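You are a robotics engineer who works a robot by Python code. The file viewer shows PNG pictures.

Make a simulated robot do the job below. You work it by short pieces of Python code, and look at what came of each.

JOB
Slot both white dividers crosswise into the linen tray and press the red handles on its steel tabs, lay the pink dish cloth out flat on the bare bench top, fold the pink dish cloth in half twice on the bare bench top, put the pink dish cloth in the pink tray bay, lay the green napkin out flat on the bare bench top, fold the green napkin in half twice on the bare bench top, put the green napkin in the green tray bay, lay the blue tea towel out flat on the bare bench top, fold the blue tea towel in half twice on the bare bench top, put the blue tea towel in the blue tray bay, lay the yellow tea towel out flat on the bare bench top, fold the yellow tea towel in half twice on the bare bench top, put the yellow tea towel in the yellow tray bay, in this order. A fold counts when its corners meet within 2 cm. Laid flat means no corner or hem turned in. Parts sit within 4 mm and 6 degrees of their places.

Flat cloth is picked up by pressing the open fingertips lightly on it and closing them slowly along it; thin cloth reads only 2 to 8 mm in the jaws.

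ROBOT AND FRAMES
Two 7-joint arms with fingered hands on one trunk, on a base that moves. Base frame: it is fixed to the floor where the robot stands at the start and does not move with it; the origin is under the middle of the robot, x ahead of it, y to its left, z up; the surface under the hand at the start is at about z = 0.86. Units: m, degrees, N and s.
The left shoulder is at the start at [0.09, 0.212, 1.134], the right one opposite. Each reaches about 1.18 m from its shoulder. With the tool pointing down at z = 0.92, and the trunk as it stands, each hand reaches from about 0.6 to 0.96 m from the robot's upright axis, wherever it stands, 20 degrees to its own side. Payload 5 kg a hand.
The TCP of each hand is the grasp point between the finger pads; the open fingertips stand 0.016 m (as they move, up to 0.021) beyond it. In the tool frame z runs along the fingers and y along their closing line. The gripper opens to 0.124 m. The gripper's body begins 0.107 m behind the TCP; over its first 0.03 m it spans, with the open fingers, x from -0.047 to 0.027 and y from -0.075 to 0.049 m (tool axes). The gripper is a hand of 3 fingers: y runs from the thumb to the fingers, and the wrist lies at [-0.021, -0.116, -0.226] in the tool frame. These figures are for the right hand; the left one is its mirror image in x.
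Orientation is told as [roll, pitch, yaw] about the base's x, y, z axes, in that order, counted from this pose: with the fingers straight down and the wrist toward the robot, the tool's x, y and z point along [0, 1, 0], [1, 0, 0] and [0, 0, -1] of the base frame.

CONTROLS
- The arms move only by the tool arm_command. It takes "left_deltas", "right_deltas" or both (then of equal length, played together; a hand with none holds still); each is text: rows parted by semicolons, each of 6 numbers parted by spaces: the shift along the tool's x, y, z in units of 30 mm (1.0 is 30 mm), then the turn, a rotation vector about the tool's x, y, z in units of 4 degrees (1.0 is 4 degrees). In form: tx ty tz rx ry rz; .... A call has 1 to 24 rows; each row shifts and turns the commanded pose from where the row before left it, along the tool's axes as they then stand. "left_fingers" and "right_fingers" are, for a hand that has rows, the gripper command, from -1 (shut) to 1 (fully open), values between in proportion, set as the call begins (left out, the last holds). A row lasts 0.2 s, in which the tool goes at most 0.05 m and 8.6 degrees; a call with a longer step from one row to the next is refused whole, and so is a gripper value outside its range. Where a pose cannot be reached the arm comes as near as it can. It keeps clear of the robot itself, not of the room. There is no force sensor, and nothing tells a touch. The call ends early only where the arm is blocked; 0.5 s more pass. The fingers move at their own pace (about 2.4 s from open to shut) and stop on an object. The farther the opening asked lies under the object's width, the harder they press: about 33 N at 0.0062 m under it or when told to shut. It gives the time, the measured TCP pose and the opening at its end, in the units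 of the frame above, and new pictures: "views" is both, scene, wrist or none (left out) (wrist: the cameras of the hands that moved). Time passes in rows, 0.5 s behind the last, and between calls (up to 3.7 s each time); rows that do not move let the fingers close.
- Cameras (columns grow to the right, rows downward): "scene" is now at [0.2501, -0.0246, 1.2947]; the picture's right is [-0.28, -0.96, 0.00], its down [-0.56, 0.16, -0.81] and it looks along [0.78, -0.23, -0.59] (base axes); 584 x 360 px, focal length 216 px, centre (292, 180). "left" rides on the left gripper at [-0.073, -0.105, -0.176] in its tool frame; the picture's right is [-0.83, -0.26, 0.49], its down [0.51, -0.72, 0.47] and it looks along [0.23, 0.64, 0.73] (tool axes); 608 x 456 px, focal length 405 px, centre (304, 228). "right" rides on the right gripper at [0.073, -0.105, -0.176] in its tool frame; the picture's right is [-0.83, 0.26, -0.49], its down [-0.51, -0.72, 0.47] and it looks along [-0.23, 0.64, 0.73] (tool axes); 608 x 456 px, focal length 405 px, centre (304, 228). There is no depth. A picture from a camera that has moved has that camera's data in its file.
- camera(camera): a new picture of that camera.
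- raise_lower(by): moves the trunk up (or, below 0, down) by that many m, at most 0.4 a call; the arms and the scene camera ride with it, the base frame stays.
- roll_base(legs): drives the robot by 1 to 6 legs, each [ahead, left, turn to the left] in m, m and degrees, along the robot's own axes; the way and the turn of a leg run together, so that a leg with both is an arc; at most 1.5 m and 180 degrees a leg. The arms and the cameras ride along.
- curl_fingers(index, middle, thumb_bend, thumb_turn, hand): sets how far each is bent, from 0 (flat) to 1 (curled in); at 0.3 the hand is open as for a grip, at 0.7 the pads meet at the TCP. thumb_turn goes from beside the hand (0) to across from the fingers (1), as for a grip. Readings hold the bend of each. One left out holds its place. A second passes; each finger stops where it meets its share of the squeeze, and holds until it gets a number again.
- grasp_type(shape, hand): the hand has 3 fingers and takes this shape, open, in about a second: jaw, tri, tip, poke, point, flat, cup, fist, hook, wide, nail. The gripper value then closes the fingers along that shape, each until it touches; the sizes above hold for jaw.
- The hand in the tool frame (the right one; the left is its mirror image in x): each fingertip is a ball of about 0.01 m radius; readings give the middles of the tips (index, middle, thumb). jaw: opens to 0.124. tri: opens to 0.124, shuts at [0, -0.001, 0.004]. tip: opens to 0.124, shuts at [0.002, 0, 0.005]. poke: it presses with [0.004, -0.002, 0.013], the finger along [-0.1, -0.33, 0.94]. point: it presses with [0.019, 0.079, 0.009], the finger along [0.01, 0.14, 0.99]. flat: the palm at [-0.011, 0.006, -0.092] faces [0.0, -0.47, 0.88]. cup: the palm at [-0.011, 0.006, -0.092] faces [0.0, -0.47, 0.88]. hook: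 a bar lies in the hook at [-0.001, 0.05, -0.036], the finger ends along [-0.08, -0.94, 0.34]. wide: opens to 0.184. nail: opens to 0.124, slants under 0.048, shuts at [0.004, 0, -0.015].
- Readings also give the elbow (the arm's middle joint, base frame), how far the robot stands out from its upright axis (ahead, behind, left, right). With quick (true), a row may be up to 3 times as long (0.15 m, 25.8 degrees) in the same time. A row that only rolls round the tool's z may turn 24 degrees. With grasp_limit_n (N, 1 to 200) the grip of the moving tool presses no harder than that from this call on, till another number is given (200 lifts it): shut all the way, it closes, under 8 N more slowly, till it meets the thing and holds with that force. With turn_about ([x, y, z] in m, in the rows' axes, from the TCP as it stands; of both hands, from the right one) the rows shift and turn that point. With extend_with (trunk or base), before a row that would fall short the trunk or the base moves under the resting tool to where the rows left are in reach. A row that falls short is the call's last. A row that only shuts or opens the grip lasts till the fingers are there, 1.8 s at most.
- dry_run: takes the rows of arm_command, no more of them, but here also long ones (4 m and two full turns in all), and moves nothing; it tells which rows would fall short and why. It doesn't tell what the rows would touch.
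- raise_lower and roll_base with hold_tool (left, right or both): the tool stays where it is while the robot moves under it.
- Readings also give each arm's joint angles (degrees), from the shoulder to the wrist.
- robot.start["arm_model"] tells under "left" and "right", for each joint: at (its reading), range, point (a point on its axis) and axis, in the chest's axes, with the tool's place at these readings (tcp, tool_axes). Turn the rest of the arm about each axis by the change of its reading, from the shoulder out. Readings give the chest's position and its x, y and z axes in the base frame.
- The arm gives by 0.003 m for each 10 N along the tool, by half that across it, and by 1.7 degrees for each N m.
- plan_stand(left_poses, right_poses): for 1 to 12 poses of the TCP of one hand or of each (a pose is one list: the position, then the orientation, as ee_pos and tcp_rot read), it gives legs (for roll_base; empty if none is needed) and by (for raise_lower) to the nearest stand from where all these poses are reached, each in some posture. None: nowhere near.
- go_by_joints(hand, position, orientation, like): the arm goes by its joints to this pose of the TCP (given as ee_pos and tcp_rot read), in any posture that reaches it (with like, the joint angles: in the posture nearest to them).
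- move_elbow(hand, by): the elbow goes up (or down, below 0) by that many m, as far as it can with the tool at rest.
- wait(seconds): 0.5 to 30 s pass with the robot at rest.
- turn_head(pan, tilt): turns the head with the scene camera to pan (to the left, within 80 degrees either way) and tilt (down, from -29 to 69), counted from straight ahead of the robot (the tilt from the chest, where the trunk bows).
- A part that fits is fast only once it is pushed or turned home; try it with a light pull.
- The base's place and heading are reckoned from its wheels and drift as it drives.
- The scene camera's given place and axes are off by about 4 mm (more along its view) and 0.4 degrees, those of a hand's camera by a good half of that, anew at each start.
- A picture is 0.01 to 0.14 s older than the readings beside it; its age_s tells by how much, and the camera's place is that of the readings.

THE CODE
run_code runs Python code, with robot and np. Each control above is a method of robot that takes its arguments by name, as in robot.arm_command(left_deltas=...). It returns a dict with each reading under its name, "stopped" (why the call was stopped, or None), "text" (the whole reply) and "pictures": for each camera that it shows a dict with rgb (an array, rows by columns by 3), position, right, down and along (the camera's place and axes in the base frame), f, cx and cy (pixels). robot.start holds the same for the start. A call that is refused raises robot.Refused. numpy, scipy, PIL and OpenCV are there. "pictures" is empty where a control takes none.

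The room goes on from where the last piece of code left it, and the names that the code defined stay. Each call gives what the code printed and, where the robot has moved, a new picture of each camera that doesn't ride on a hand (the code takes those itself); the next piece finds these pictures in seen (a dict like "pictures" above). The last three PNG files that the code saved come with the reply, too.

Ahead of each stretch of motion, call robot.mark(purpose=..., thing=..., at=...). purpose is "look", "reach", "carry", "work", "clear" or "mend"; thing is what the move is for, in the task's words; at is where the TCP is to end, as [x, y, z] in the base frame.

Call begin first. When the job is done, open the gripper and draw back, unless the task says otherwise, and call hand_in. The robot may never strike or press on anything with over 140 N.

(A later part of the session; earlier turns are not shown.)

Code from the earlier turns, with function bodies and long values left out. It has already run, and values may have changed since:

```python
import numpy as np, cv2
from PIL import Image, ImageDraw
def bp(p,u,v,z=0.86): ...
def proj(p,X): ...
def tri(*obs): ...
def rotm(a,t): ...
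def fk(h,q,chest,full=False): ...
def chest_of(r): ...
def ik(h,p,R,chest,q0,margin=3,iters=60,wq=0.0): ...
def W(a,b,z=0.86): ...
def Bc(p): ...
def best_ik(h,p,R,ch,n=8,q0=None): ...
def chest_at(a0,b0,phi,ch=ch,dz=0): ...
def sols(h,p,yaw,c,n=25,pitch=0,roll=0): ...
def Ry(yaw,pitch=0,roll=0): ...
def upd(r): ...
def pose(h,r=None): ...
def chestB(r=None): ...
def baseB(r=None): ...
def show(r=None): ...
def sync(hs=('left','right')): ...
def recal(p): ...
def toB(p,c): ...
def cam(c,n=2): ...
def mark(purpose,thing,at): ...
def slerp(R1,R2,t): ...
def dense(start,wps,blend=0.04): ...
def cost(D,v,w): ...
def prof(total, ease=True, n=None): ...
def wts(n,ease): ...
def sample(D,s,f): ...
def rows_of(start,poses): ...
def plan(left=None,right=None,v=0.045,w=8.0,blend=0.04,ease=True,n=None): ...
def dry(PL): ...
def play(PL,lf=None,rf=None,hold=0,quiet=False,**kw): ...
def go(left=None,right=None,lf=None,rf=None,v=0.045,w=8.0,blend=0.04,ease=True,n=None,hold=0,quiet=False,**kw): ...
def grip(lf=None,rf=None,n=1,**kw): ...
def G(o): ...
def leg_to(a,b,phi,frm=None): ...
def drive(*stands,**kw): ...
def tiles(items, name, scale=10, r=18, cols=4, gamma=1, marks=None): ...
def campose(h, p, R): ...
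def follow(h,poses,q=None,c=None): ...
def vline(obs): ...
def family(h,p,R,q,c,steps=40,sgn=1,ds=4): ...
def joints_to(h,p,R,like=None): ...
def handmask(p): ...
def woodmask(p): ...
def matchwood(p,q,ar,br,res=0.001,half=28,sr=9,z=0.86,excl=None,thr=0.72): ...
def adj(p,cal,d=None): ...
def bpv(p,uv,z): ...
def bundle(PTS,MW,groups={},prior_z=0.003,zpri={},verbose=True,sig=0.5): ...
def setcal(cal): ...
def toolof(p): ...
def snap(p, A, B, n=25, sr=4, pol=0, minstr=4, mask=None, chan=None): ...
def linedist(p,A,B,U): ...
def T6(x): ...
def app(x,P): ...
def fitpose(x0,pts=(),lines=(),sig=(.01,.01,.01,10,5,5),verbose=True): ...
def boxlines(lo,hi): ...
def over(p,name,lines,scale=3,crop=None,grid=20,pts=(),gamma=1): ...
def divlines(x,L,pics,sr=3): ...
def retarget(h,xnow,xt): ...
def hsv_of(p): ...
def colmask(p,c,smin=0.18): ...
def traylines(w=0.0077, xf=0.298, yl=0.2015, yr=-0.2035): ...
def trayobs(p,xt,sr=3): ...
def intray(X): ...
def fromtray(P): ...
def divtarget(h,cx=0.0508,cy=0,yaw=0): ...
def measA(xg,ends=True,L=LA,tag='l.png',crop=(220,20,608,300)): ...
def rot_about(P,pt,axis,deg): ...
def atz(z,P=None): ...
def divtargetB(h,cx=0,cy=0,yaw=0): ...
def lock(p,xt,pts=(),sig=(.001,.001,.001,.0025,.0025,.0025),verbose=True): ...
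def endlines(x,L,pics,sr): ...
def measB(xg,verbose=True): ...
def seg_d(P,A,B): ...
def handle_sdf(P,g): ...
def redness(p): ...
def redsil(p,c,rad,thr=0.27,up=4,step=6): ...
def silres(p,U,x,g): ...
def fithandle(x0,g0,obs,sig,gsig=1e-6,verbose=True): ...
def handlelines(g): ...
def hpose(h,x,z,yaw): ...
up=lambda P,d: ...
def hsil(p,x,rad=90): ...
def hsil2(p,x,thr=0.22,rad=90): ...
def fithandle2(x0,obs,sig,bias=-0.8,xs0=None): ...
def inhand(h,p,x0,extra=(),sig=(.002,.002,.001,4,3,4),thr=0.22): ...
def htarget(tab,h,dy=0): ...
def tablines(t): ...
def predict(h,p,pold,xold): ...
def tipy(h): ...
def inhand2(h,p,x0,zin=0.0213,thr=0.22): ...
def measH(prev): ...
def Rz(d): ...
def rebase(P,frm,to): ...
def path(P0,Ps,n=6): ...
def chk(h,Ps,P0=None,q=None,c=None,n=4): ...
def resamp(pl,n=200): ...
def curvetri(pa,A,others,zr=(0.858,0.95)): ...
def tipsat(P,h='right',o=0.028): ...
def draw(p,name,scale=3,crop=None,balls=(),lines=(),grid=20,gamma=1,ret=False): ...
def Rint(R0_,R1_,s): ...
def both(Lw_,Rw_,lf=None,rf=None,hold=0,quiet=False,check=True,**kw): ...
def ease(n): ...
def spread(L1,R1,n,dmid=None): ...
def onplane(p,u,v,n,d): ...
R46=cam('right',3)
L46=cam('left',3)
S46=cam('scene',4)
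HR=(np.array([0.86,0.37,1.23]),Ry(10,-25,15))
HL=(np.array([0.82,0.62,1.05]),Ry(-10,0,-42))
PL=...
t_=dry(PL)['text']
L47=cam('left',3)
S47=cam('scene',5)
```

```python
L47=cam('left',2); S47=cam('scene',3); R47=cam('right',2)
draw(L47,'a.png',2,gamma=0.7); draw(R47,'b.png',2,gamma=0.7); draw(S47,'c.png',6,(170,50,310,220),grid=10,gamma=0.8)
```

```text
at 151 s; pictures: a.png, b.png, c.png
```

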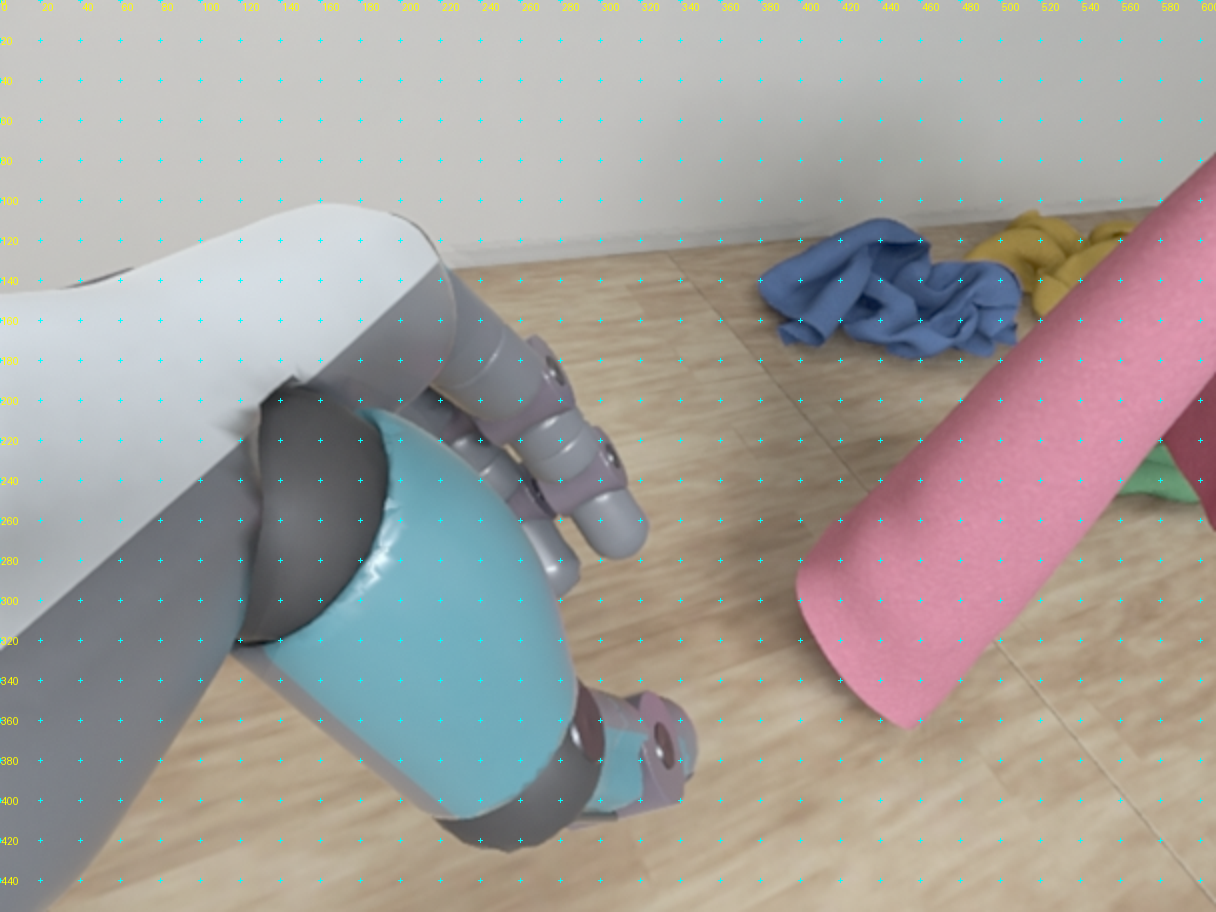

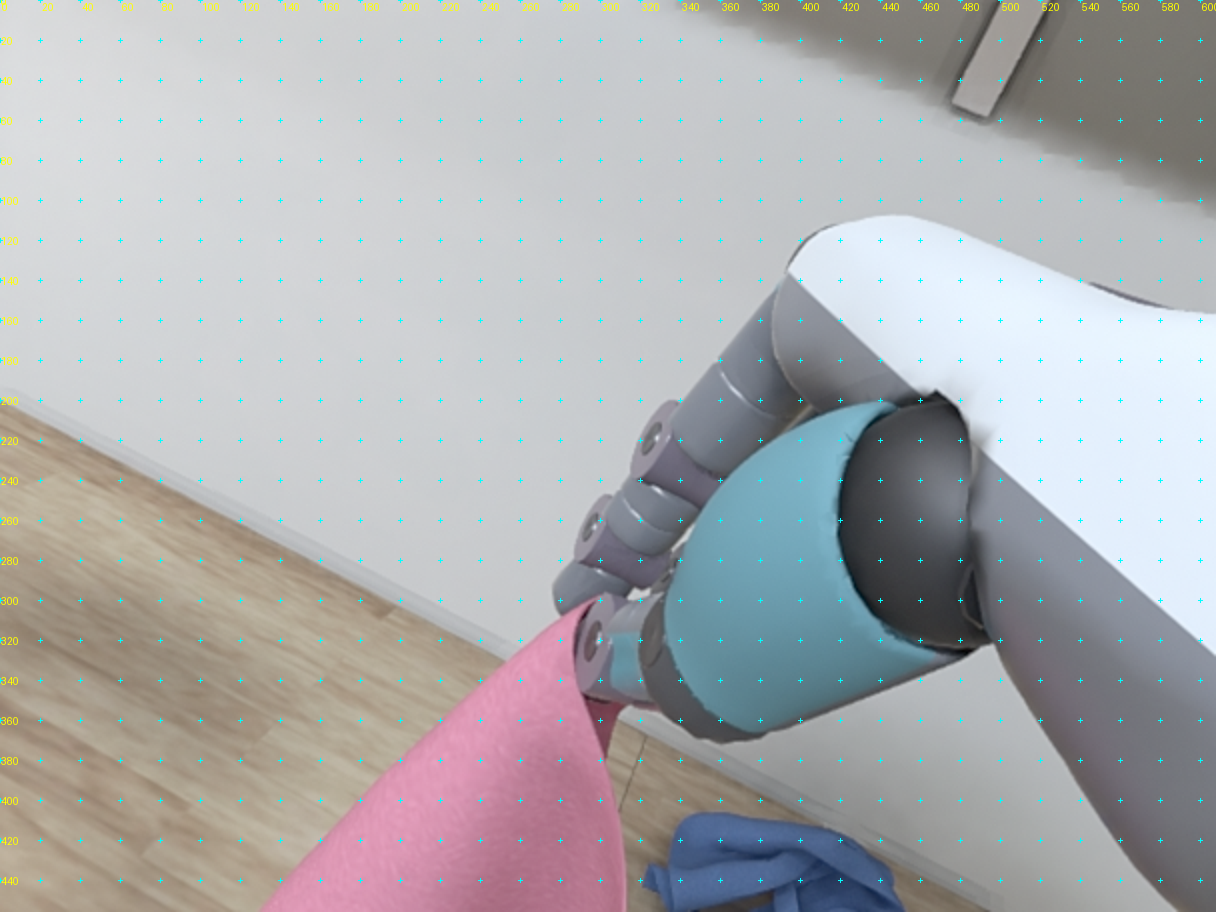

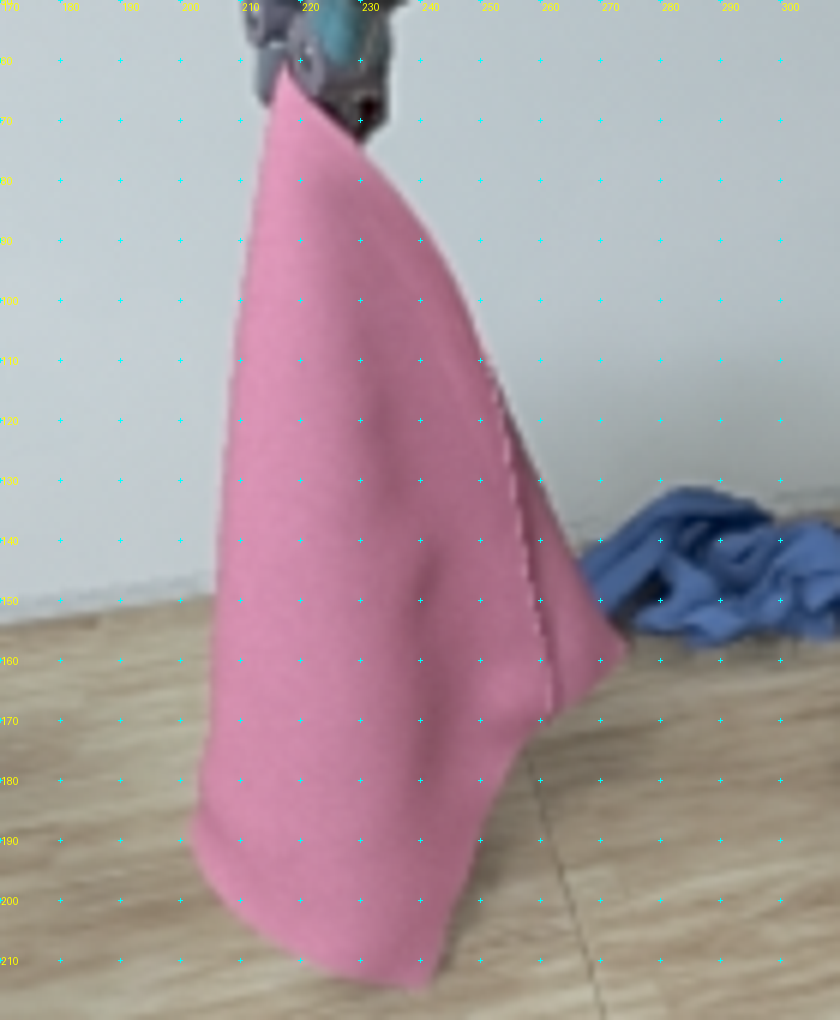

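```python
print(tri((S47,242,215),(L47,454,365)))
for P_ in [(np.array([0.86,0.33,1.24]),Ry(10,-20,-45)),(np.array([0.88,0.33,1.24]),Ry(20,-30,-55)),(np.array([0.88,0.30,1.24]),Ry(10,-35,-65))]:
    chk('right',[P_],n=3); print()
```

```text
(array([0.8134, 0.3931, 0.849 ]), [array([-0.6,  1.3]), array([ 1.2, -3.6])])
right [0.86  0.357 1.233] [ -5. -23.  11.] q [146.  40. -82. 114.  58. -81.  65.] e 0.0 elb [ 0.55 -0.09  1.29]
right [0.86  0.343 1.237] [-25. -22.  11.] q [152.  33. -89. 112.  54. -95.  60.] e 0.0 elb [ 0.56 -0.04  1.33]
right [0.86 0.33 1.24] [-45. -20.  10.] q [ 156.   26.  -97.  109.   50. -106.   54.] e 0.0 elb [0.57 0.01 1.37]

right [0.867 0.357 1.233] [ -8. -28.  12.] q [146.  40. -83. 116.  52. -80.  65.] e 0.0 elb [ 0.55 -0.1   1.28]
right [0.873 0.343 1.237] [-31. -30.  16.] q [151.  34. -91. 116.  43. -93.  60.] e 0.0 elb [ 0.56 -0.05  1.32]
right [0.88 0.33 1.24] [-55. -30.  20.] q [ 155.   27. -101.  115.   34. -103.   54.] e 0.0 elb [0.57 0.   1.35]

right [0.867 0.347 1.233] [-11. -28.   8.] q [147.  39. -85. 116.  50. -86.  68.] e 0.0 elb [ 0.55 -0.08  1.29]
right [0.873 0.323 1.237] [-37. -32.   8.] q [ 153.   30.  -96.  114.   40. -103.   63.] e 0.0 elb [ 0.57 -0.02  1.34]
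right [0.88 0.3  1.24] [-65. -35.  10.] q [ 160.   20. -114.  110.   35. -114.   61.] e 0.0 elb [0.57 0.06 1.39]
at 151 s; pictures: none, as the robot has not moved
```

```python
HR=(np.array([0.87,0.345,1.25]),Ry(8,-24,-45))
go(right=[HR],v=0.03,w=7,hold=3)
S48=cam('scene',1); L48=cam('left',1)
draw(L48,'a.png',1.5,gamma=0.7); draw(S48,'c.png',6,(170,40,310,220),grid=10,gamma=0.8)
```

```text
t 153.6 stopped: None base [ 0.0996  0.4008 -0.2   ] chest z 1.1444
  left [0.8185 0.6201 1.0495] [-42.   0. -10.] open 0.0388 elb [0.38 1.05 1.1 ] q [108  70 -62 111 102 -52  41] err [-1.5  0.1 -0.5]
  right [0.8706 0.3453 1.2503] [-44.8 -24.2   8.1] open 0.0001 elb [0.57 0.03 1.38] q [ 157   23  -98  108   48 -107   57] err [0.6 0.3 0.3]
at 155 s; pictures: scene, a.png, c.png
```

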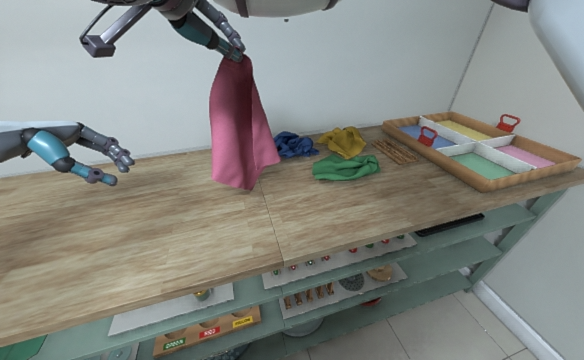

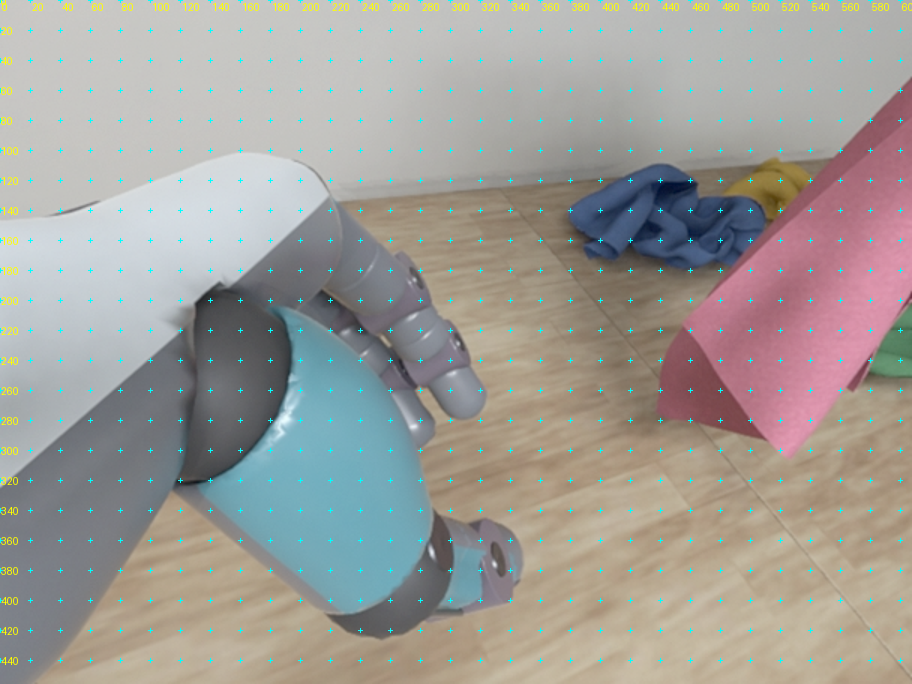

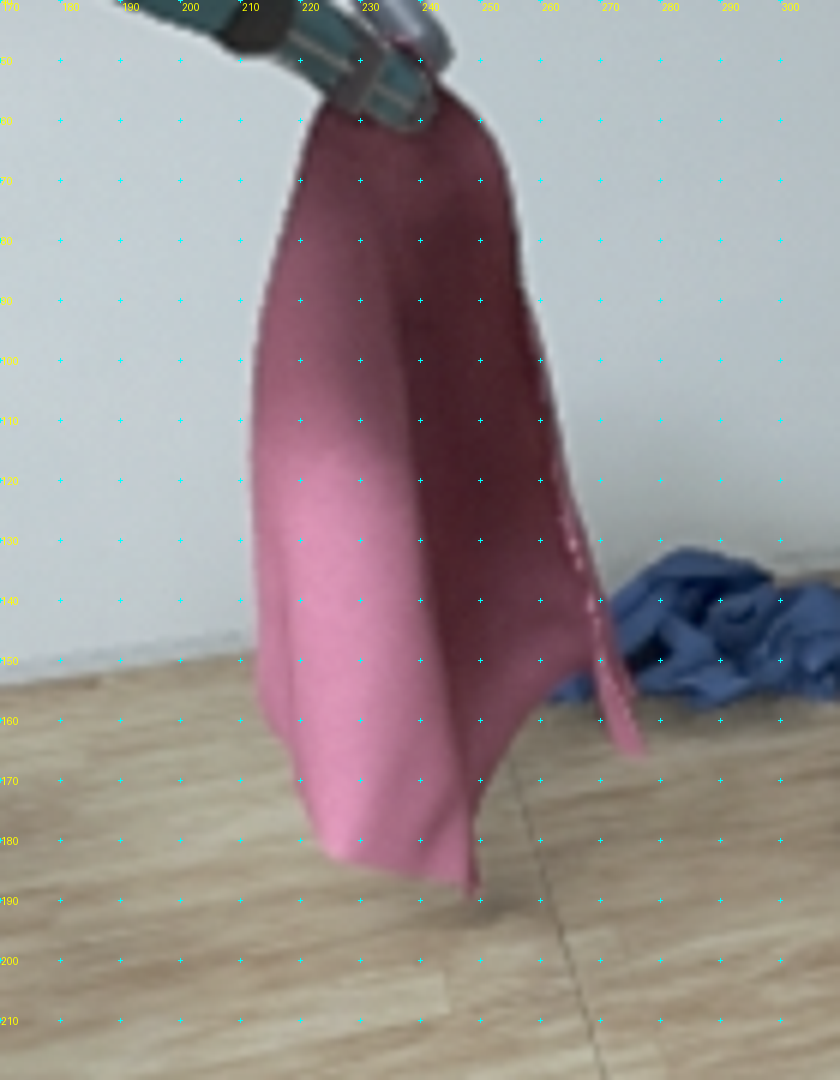

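```python
ims=[]
for i in range(2):
    S48=cam('scene',1); L48=cam('left',1)
    ims.append((draw(S48,'',5,(185,40,300,210),grid=10,gamma=0.8,ret=True),draw(L48,'',3,(400,60,608,343),gamma=0.7,ret=True)))
def hcat(I,name):
    W_=sum(i.width for i in I); H_=max(i.height for i in I); o=Image.new('RGB',(W_,H_)); x=0
    for i in I: o.paste(i,(x,0)); x+=i.width
    o.save(name)
hcat(ims[0],'a.png'); hcat(ims[1],'b.png')
```

```text
at 159 s; pictures: a.png, b.png
```

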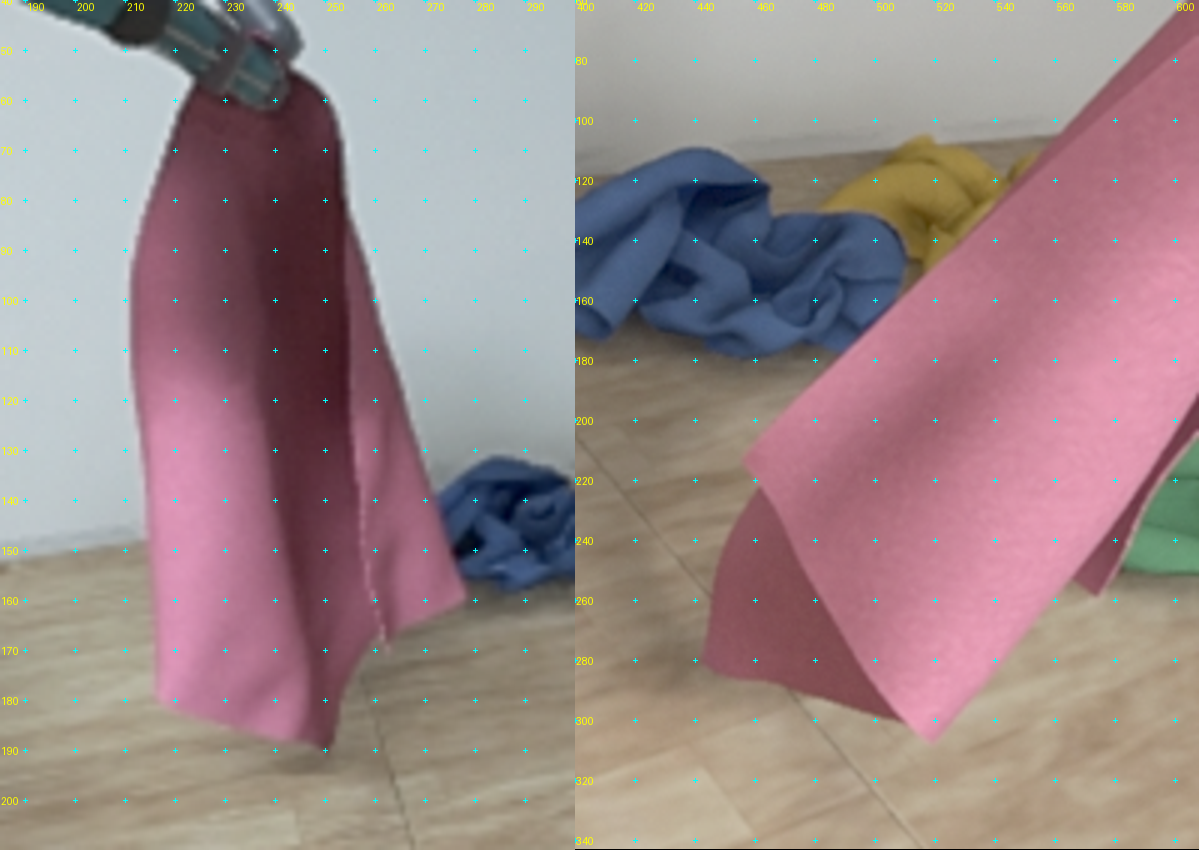

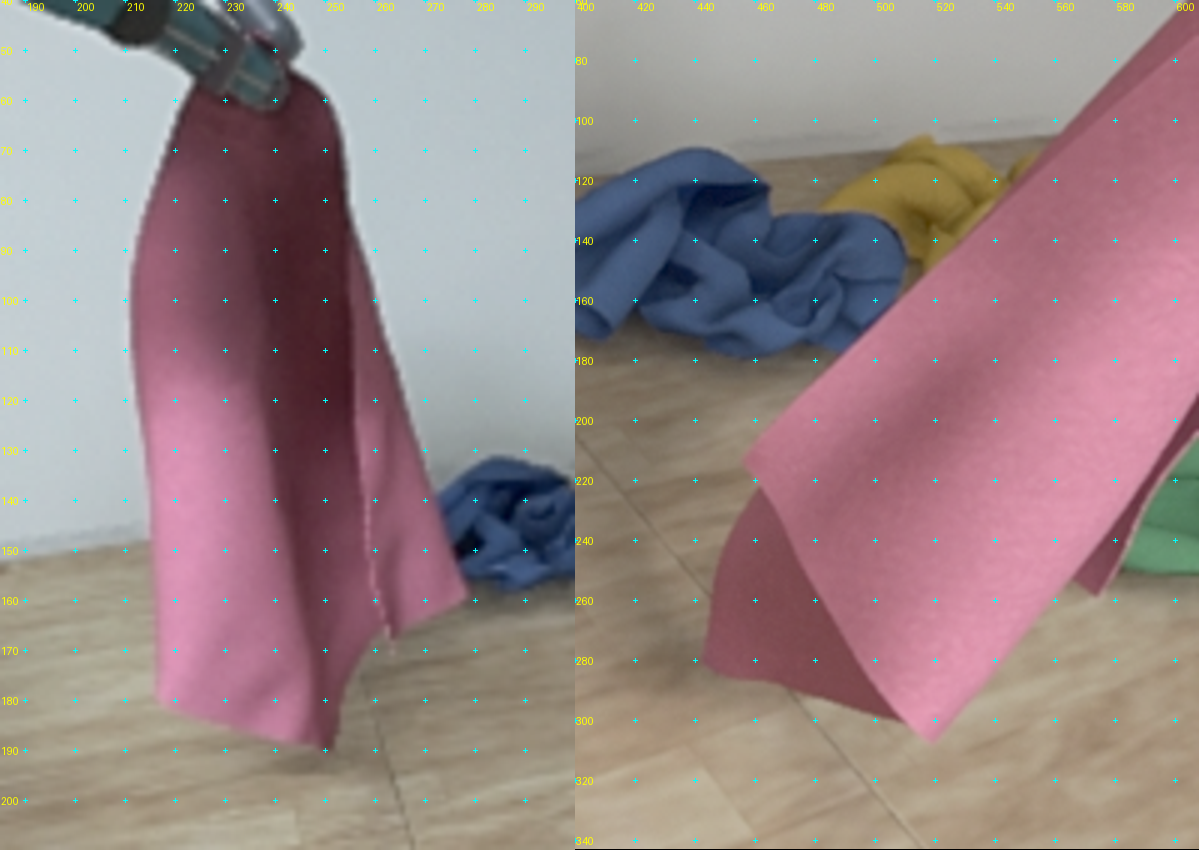

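```python
print(tri((L48,519,307),(S48,217,180)), tri((L48,442,282),(S48,251,190)), tri((L48,574,259),(S48,278,159)))
pin=pose('right')[0]+0.005*pose('right')[1][:,2]
for z in np.arange(0.96,1.03,0.01):
    X_=bp(L48,456,213,z); print(np.round(X_,3),round(np.linalg.norm(X_-pin),3),np.round(proj(S48,X_),1))
```

```text
(array([0.7981, 0.4304, 0.9968]), [array([ 0.1, -0.4]), array([-0. ,  0.1])]) (array([0.8989, 0.352 , 0.8689]), [array([ 0.5, -1.3]), array([-0.2,  0.5])]) (array([0.8379, 0.2783, 0.9839]), [array([  8.6, -17.1]), array([-1.9,  6.8])])
[0.927 0.362 0.96 ] 0.293 [242.6 161.9]
[0.919 0.375 0.97 ] 0.283 [238.  160.9]
[0.912 0.387 0.98 ] 0.274 [233.2 159.8]
[0.905 0.4   0.99 ] 0.265 [228.1 158.8]
[0.897 0.413 1.   ] 0.258 [222.8 157.6]
[0.89  0.426 1.01 ] 0.252 [217.2 156.4]
[0.882 0.438 1.02 ] 0.247 [211.4 155.2]
[0.875 0.451 1.03 ] 0.243 [205.2 153.9]
at 159 s; pictures: none, as the robot has not moved
```

```python
HR=(np.array([0.89,0.35,1.25]),Ry(72,-15,-52))
preL=(np.array([0.82,0.54,1.045]),Ry(0,0,-60))
chk('right',[HR],n=2); chk('left',[preL,(np.array([0.84,0.39,1.02]),Ry(0,0,-60))],n=1)
mark('reach','pink dish cloth',[0.84,0.39,1.02])
PL=plan(right=[HR],left=[preL],v=0.03,w=5)
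t_=dry(PL)['text']; print(t_[:100])
if t_.startswith('every'): play(PL,hold=2)
```

```text
right [0.88  0.348 1.25 ] [-50. -20.  41.] q [156.  36. -97. 117.  45. -78.  39.] e 0.0 elb [ 0.54 -0.07  1.35]
right [0.89 0.35 1.25] [-52. -15.  72.] q [155.  47. -97. 115.  60. -44.   7.] e 0.0 elb [ 0.49 -0.14  1.31]
left [0.82  0.54  1.045] [-60.   0.   0.] q [103.  69. -65. 119.  88. -32.  69.] e 0.0 elb [0.38 1.05 1.08]
left [0.84 0.39 1.02] [-60.   0.   0.] q [105.  52. -69. 118.  60. -37.  95.] e 0.0 elb [0.5  0.97 1.04]
every row is in reach
left fingertips at the last pose, as now bent (base frame): [[0.958, 0.292, 1.
t 162.3 stopped: None base [ 0.0996  0.4009 -0.2   ] chest z 1.148
  left [0.819  0.5373 1.0439] [-59.9   0.    0.2] open 0.0387 elb [0.39 1.05 1.08] q [103  69 -65 119  87 -32  70] err [-1.  -2.7 -1.1]
  right [0.8901 0.3495 1.2497] [-52.1 -15.5  72.1] open 0.0001 elb [ 0.51 -0.14  1.27] q [147  47 -88 115  59 -49   4] err [ 0.1 -0.5 -0.3]
at 163 s; pictures: scene
```

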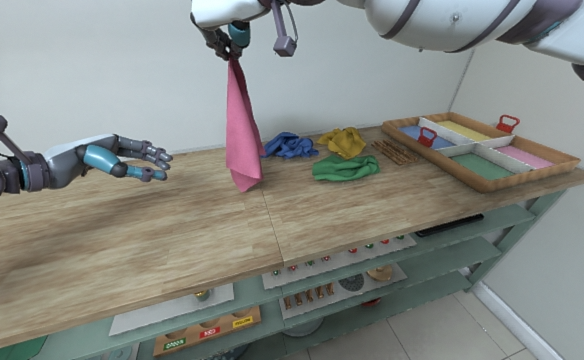

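```python
S49=cam('scene',3); L49=cam('left',2)
hcat([draw(S49,'',5,(185,40,300,210),grid=10,gamma=0.8,ret=True),draw(L49,'',2.4,(280,40,608,394),gamma=0.7,ret=True)],'a.png')
```

```text
at 164 s; pictures: a.png
```

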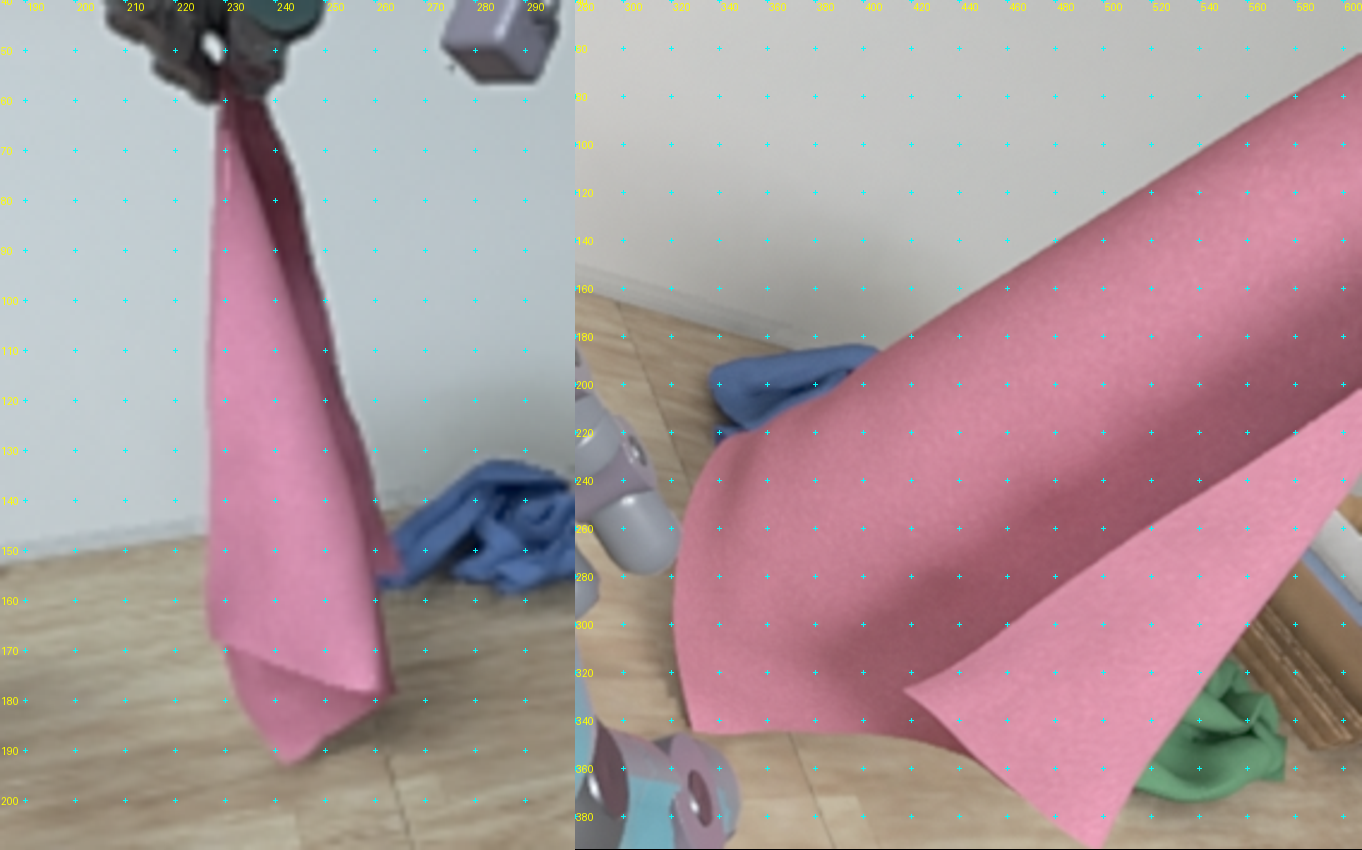

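```python
S49=cam('scene',3); L49=cam('left',2)
cA=tri((L49,417,327),(S49,227,168)); print(cA)
cF=tri((L49,496,396),(S49,259,179)); print(cF)
hh=curvetri(L49,[(450,308),(500,272),(550,240)],[(S49,[(227,168),(226.5,140),(226.5,110),(228,80)])],zr=(0.95,1.2))
pin=pose('right')[0]+0.005*pose('right')[1][:,2]; print(np.linalg.norm(cA[0]-pin))
hcat([draw(S49,'',5,(185,40,300,210),grid=10,gamma=0.8,ret=True),draw(L49,'',2.4,(280,100,608,454),gamma=0.7,ret=True)],'a.png')
```

```text
(array([0.8405, 0.4045, 1.0024]), [array([-0.2,  0.4]), array([ 0. , -0.1])])
(array([0.7886, 0.3329, 0.9881]), [array([-0.1,  0.2]), array([ 0. , -0.1])])
(450, 308) [0.838 0.399 1.033] 0.4
(500, 272) [0.838 0.392 1.077] 0.3
(550, 240) [0.837 0.386 1.114] 0.3
0.2562693404675791
at 164 s; pictures: a.png
```

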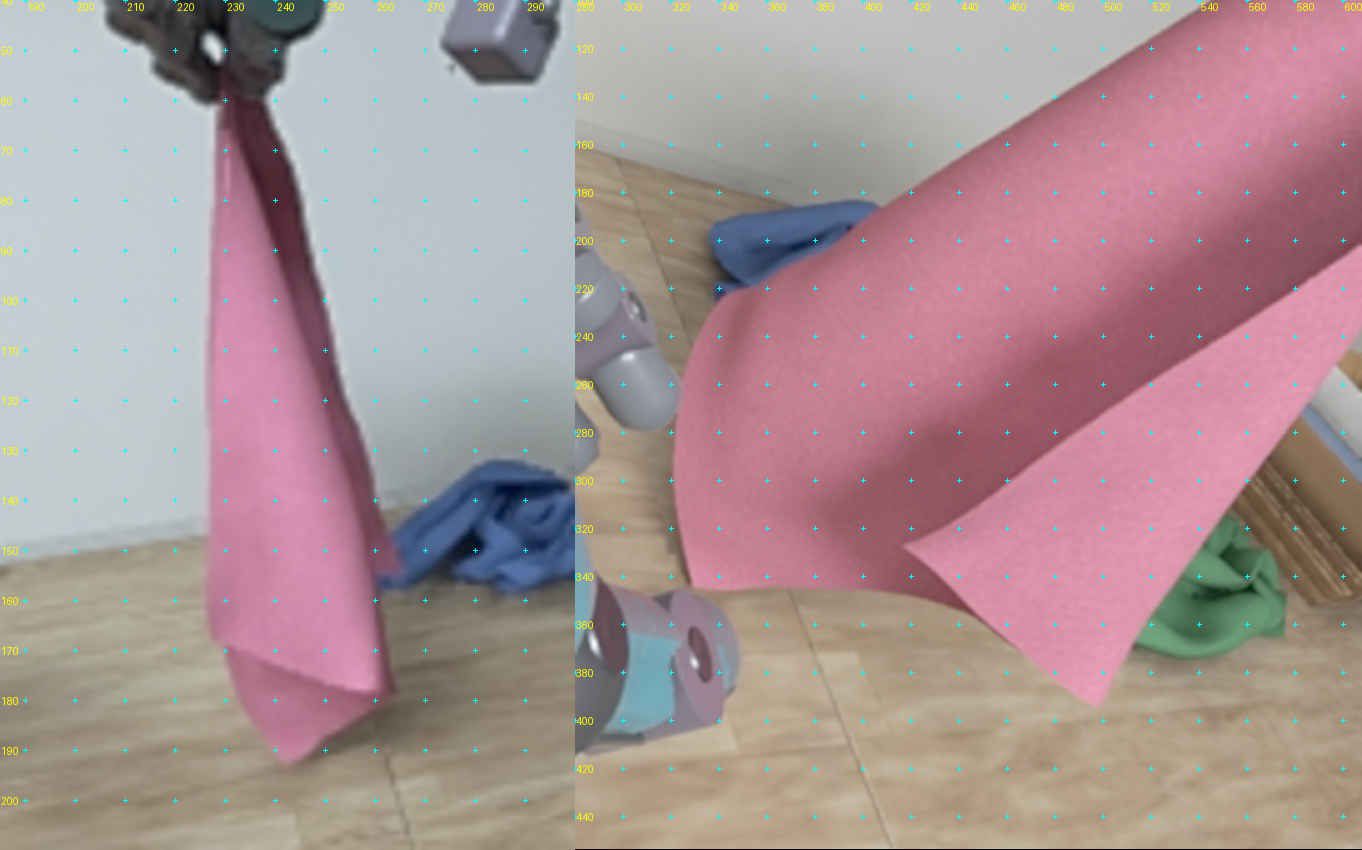

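```python
gL=(np.array([0.832,0.391,1.021]),Ry(-20,0,-72))
pre=(gL[0]-0.06*gL[1][:,2],gL[1])
chk('left',[pre,gL],n=1)
mark('reach','pink dish cloth',gL[0])
go(left=[pre,gL],v=0.025,w=6,blend=0.03,quiet=True); show()
L50=cam('left',1)
draw(L50,'a.png',4,(220,200,440,420),gamma=0.7)
```

```text
left [0.852 0.445 1.04 ] [-72.   0. -20.] q [ 96.  52. -59. 102. 122. -38.  31.] e 0.0 elb [0.48 0.97 1.01]
left [0.832 0.391 1.021] [-72.   0. -20.] q [ 97.  50. -63. 106. 116. -32.  38.] e 0.0 elb [0.5  0.96 1.  ]
t 166.6 stopped: None base [ 0.0995  0.4009 -0.2   ] chest z 1.1444
  left [0.8314 0.3891 1.0208] [-72.    0.  -19.9] open 0.0387 elb [0.5  0.95 0.99] q [ 97  49 -62 106 114 -32  39] err [-0.6 -1.9 -0.2]
  right [0.8902 0.3496 1.25  ] [-52.1 -15.5  72.1] open 0.0001 elb [ 0.51 -0.14  1.27] q [147  47 -88 115  59 -49   4] err [ 0.2 -0.4  0. ]
at 167 s; pictures: scene, a.png
```

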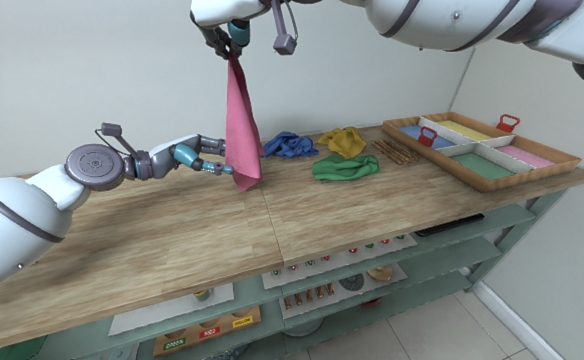

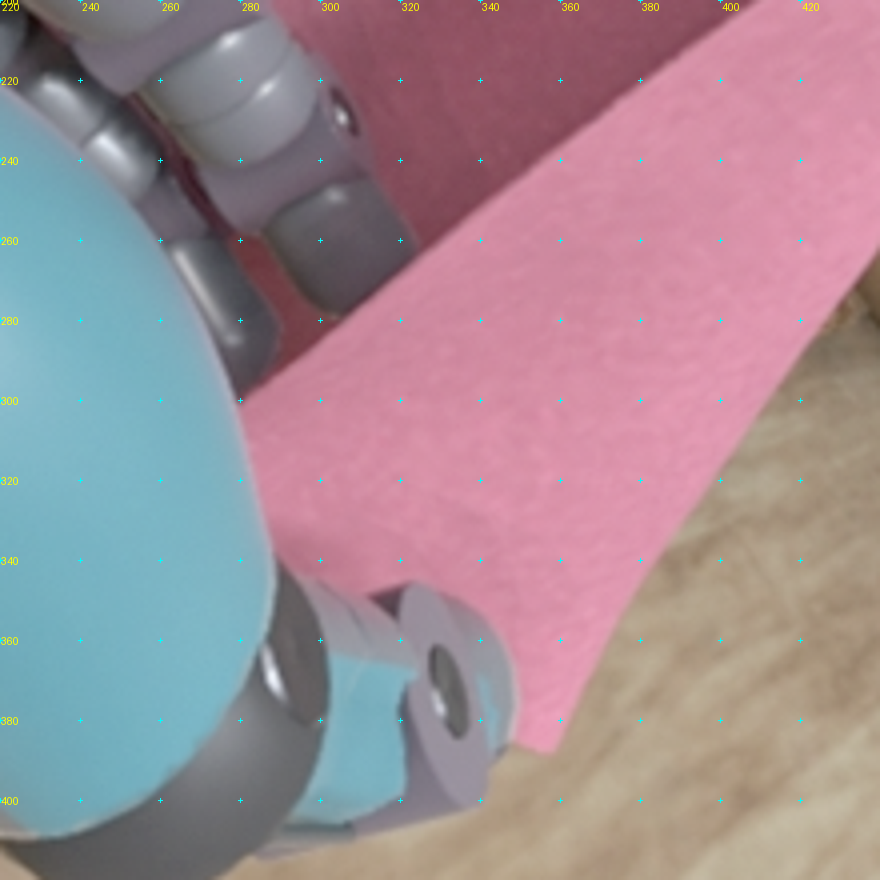

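```python
grip(lf=-1,n=4,grasp_limit_n=15)
L1_=(np.array([1.02,0.598,1.17]),Ry(-18,-25,5)); R1_=(np.array([1.02,0.364,1.17]),Ry(18,-25,-10))
A_,B_=spread(L1_,R1_,15,dmid=0.02)
mark('work','pink dish cloth',R1_[0])
both(A_,B_,hold=2)
S51=cam('scene',1); R51=cam('right',1); L51=cam('left',1)
draw(S51,'c.png',5,(100,40,320,230),grid=10,gamma=0.8); hcat([draw(R51,'',1.2,ret=True),draw(L51,'',1.2,ret=True)],'a.png')
```

```text
t 169.3 stopped: None base [ 0.0995  0.4009 -0.2   ] chest z 1.1444
  left [0.8314 0.3891 1.0207] [-72.    0.  -19.9] open 0.0002 elb [0.5  0.95 0.99] q [ 97  49 -62 106 114 -32  39] err [-0.6 -1.9 -0.3]
  right [0.8902 0.3496 1.25  ] [-52.1 -15.5  72.1] open 0.0001 elb [ 0.51 -0.14  1.27] q [147  47 -88 115  59 -49   4] err [ 0.2 -0.4  0. ]
t 173.5 stopped: None base [ 0.0995  0.4009 -0.2   ] chest z 1.1466
  left [1.0181 0.5975 1.1718] [  4.9 -25.1 -17.9] open 0.0002 elb [0.53 0.95 1.18] q [129  49 -74  96  59 -58  35] err [-1.9 -0.5  1.8]
  right [1.018  0.364  1.1726] [-10.1 -25.3  18.2] open 0.0001 elb [ 0.6  -0.05  1.23] q [136  34 -84  95  49 -65  50] err [-2.  -0.   2.6]
at 174 s; pictures: scene, c.png, a.png
```

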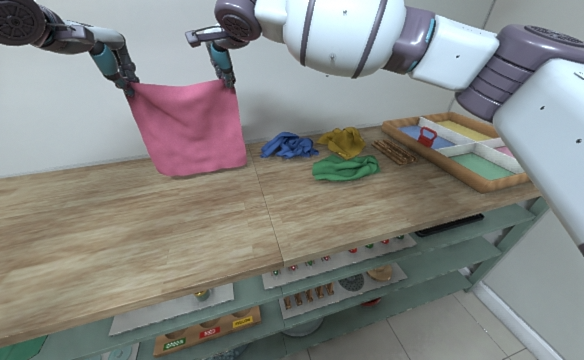

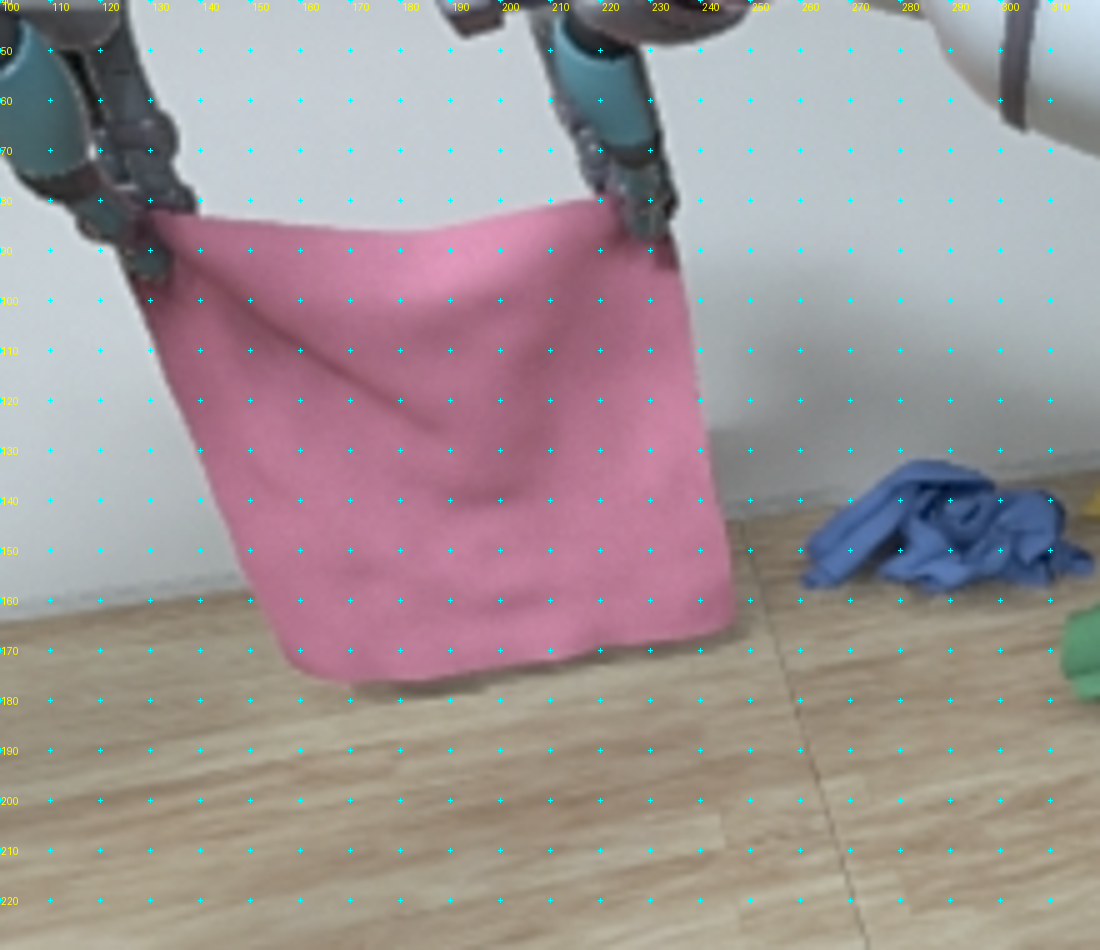

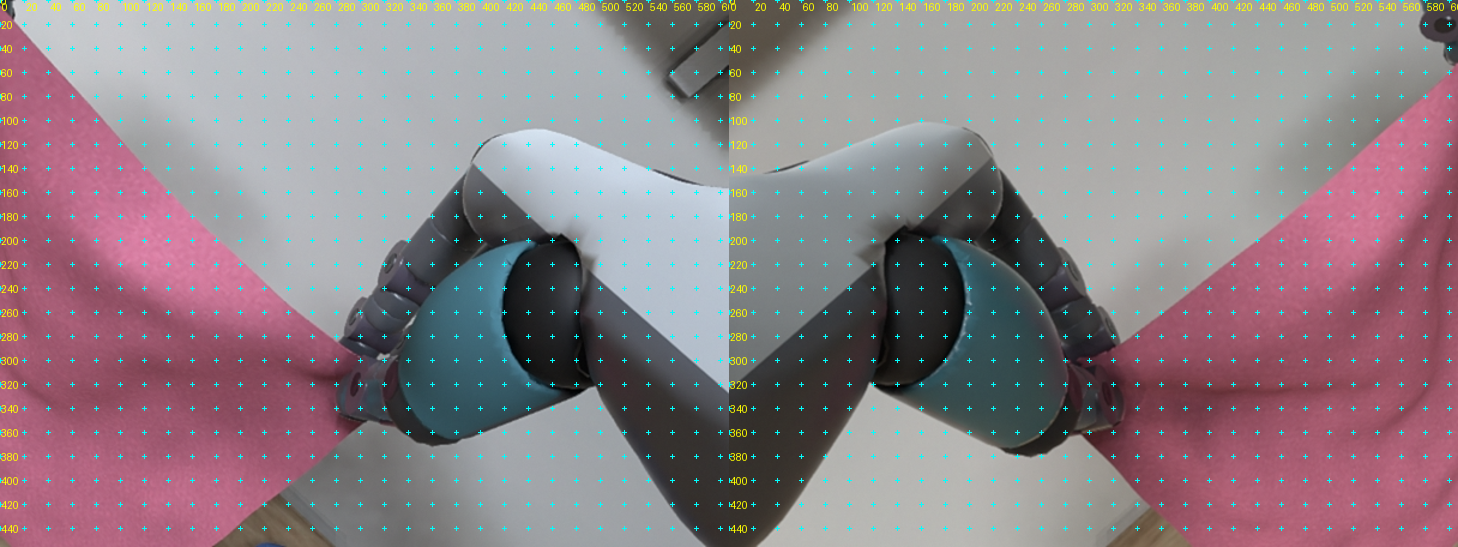

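```python
mark('work','pink dish cloth',[0.725,0.359,0.888])
def lay(pts,bl,br,rl,rr):
    Lp_=[(np.array([a,bl,z]),Ry(*r)) for (a,z),r in zip(pts,rl)]; Rp_=[(np.array([a,br,z]),Ry(*r)) for (a,z),r in zip(pts,rr)]
    return Lp_,Rp_
pts_=[(1.01,1.135),(0.95,1.065),(0.82,0.945),(0.765,0.91)]
Lp_,Rp_=lay(pts_,0.603,0.359,[(-15,-25,5)]*4,[(15,-25,-10),(16,-25,-8),(18,-23,-5),(20,-22,-3)])
PL=plan(left=Lp_,right=Rp_,v=0.024,blend=0.03)
t_=dry(PL)['text']; print(t_[:100])
if t_.startswith('every'):
    play(PL)
    R52=cam('right',2); L52=cam('left',2); S52=cam('scene',3)
    draw(S52,'c.png',5,(90,130,320,280),grid=10,gamma=0.8); draw(R52,'a.png',1.7);draw(L52,'b.png',1.7)
```

```text
every row is in reach
left fingertips at the last pose, as now bent (base frame): [[0.896, 0.375, 0.
t 178.5 stopped: None base [ 0.0995  0.4009 -0.2   ] chest z 1.1421
  left [0.7653 0.6023 0.9082] [  4.9 -25.1 -15. ] open 0.0002 elb [0.37 1.05 1.08] q [106  71 -81 139  22 -61  69] err [ 0.3 -0.7 -1.8]
  right [0.7646 0.3591 0.9116] [ -3.1 -22.2  20. ] open 0.0001 elb [ 0.53 -0.15  1.1 ] q [119  50 -93 136  25 -71  78] err [-0.4  0.1  1.6]
at 180 s; pictures: scene, c.png, a.png, b.png
```

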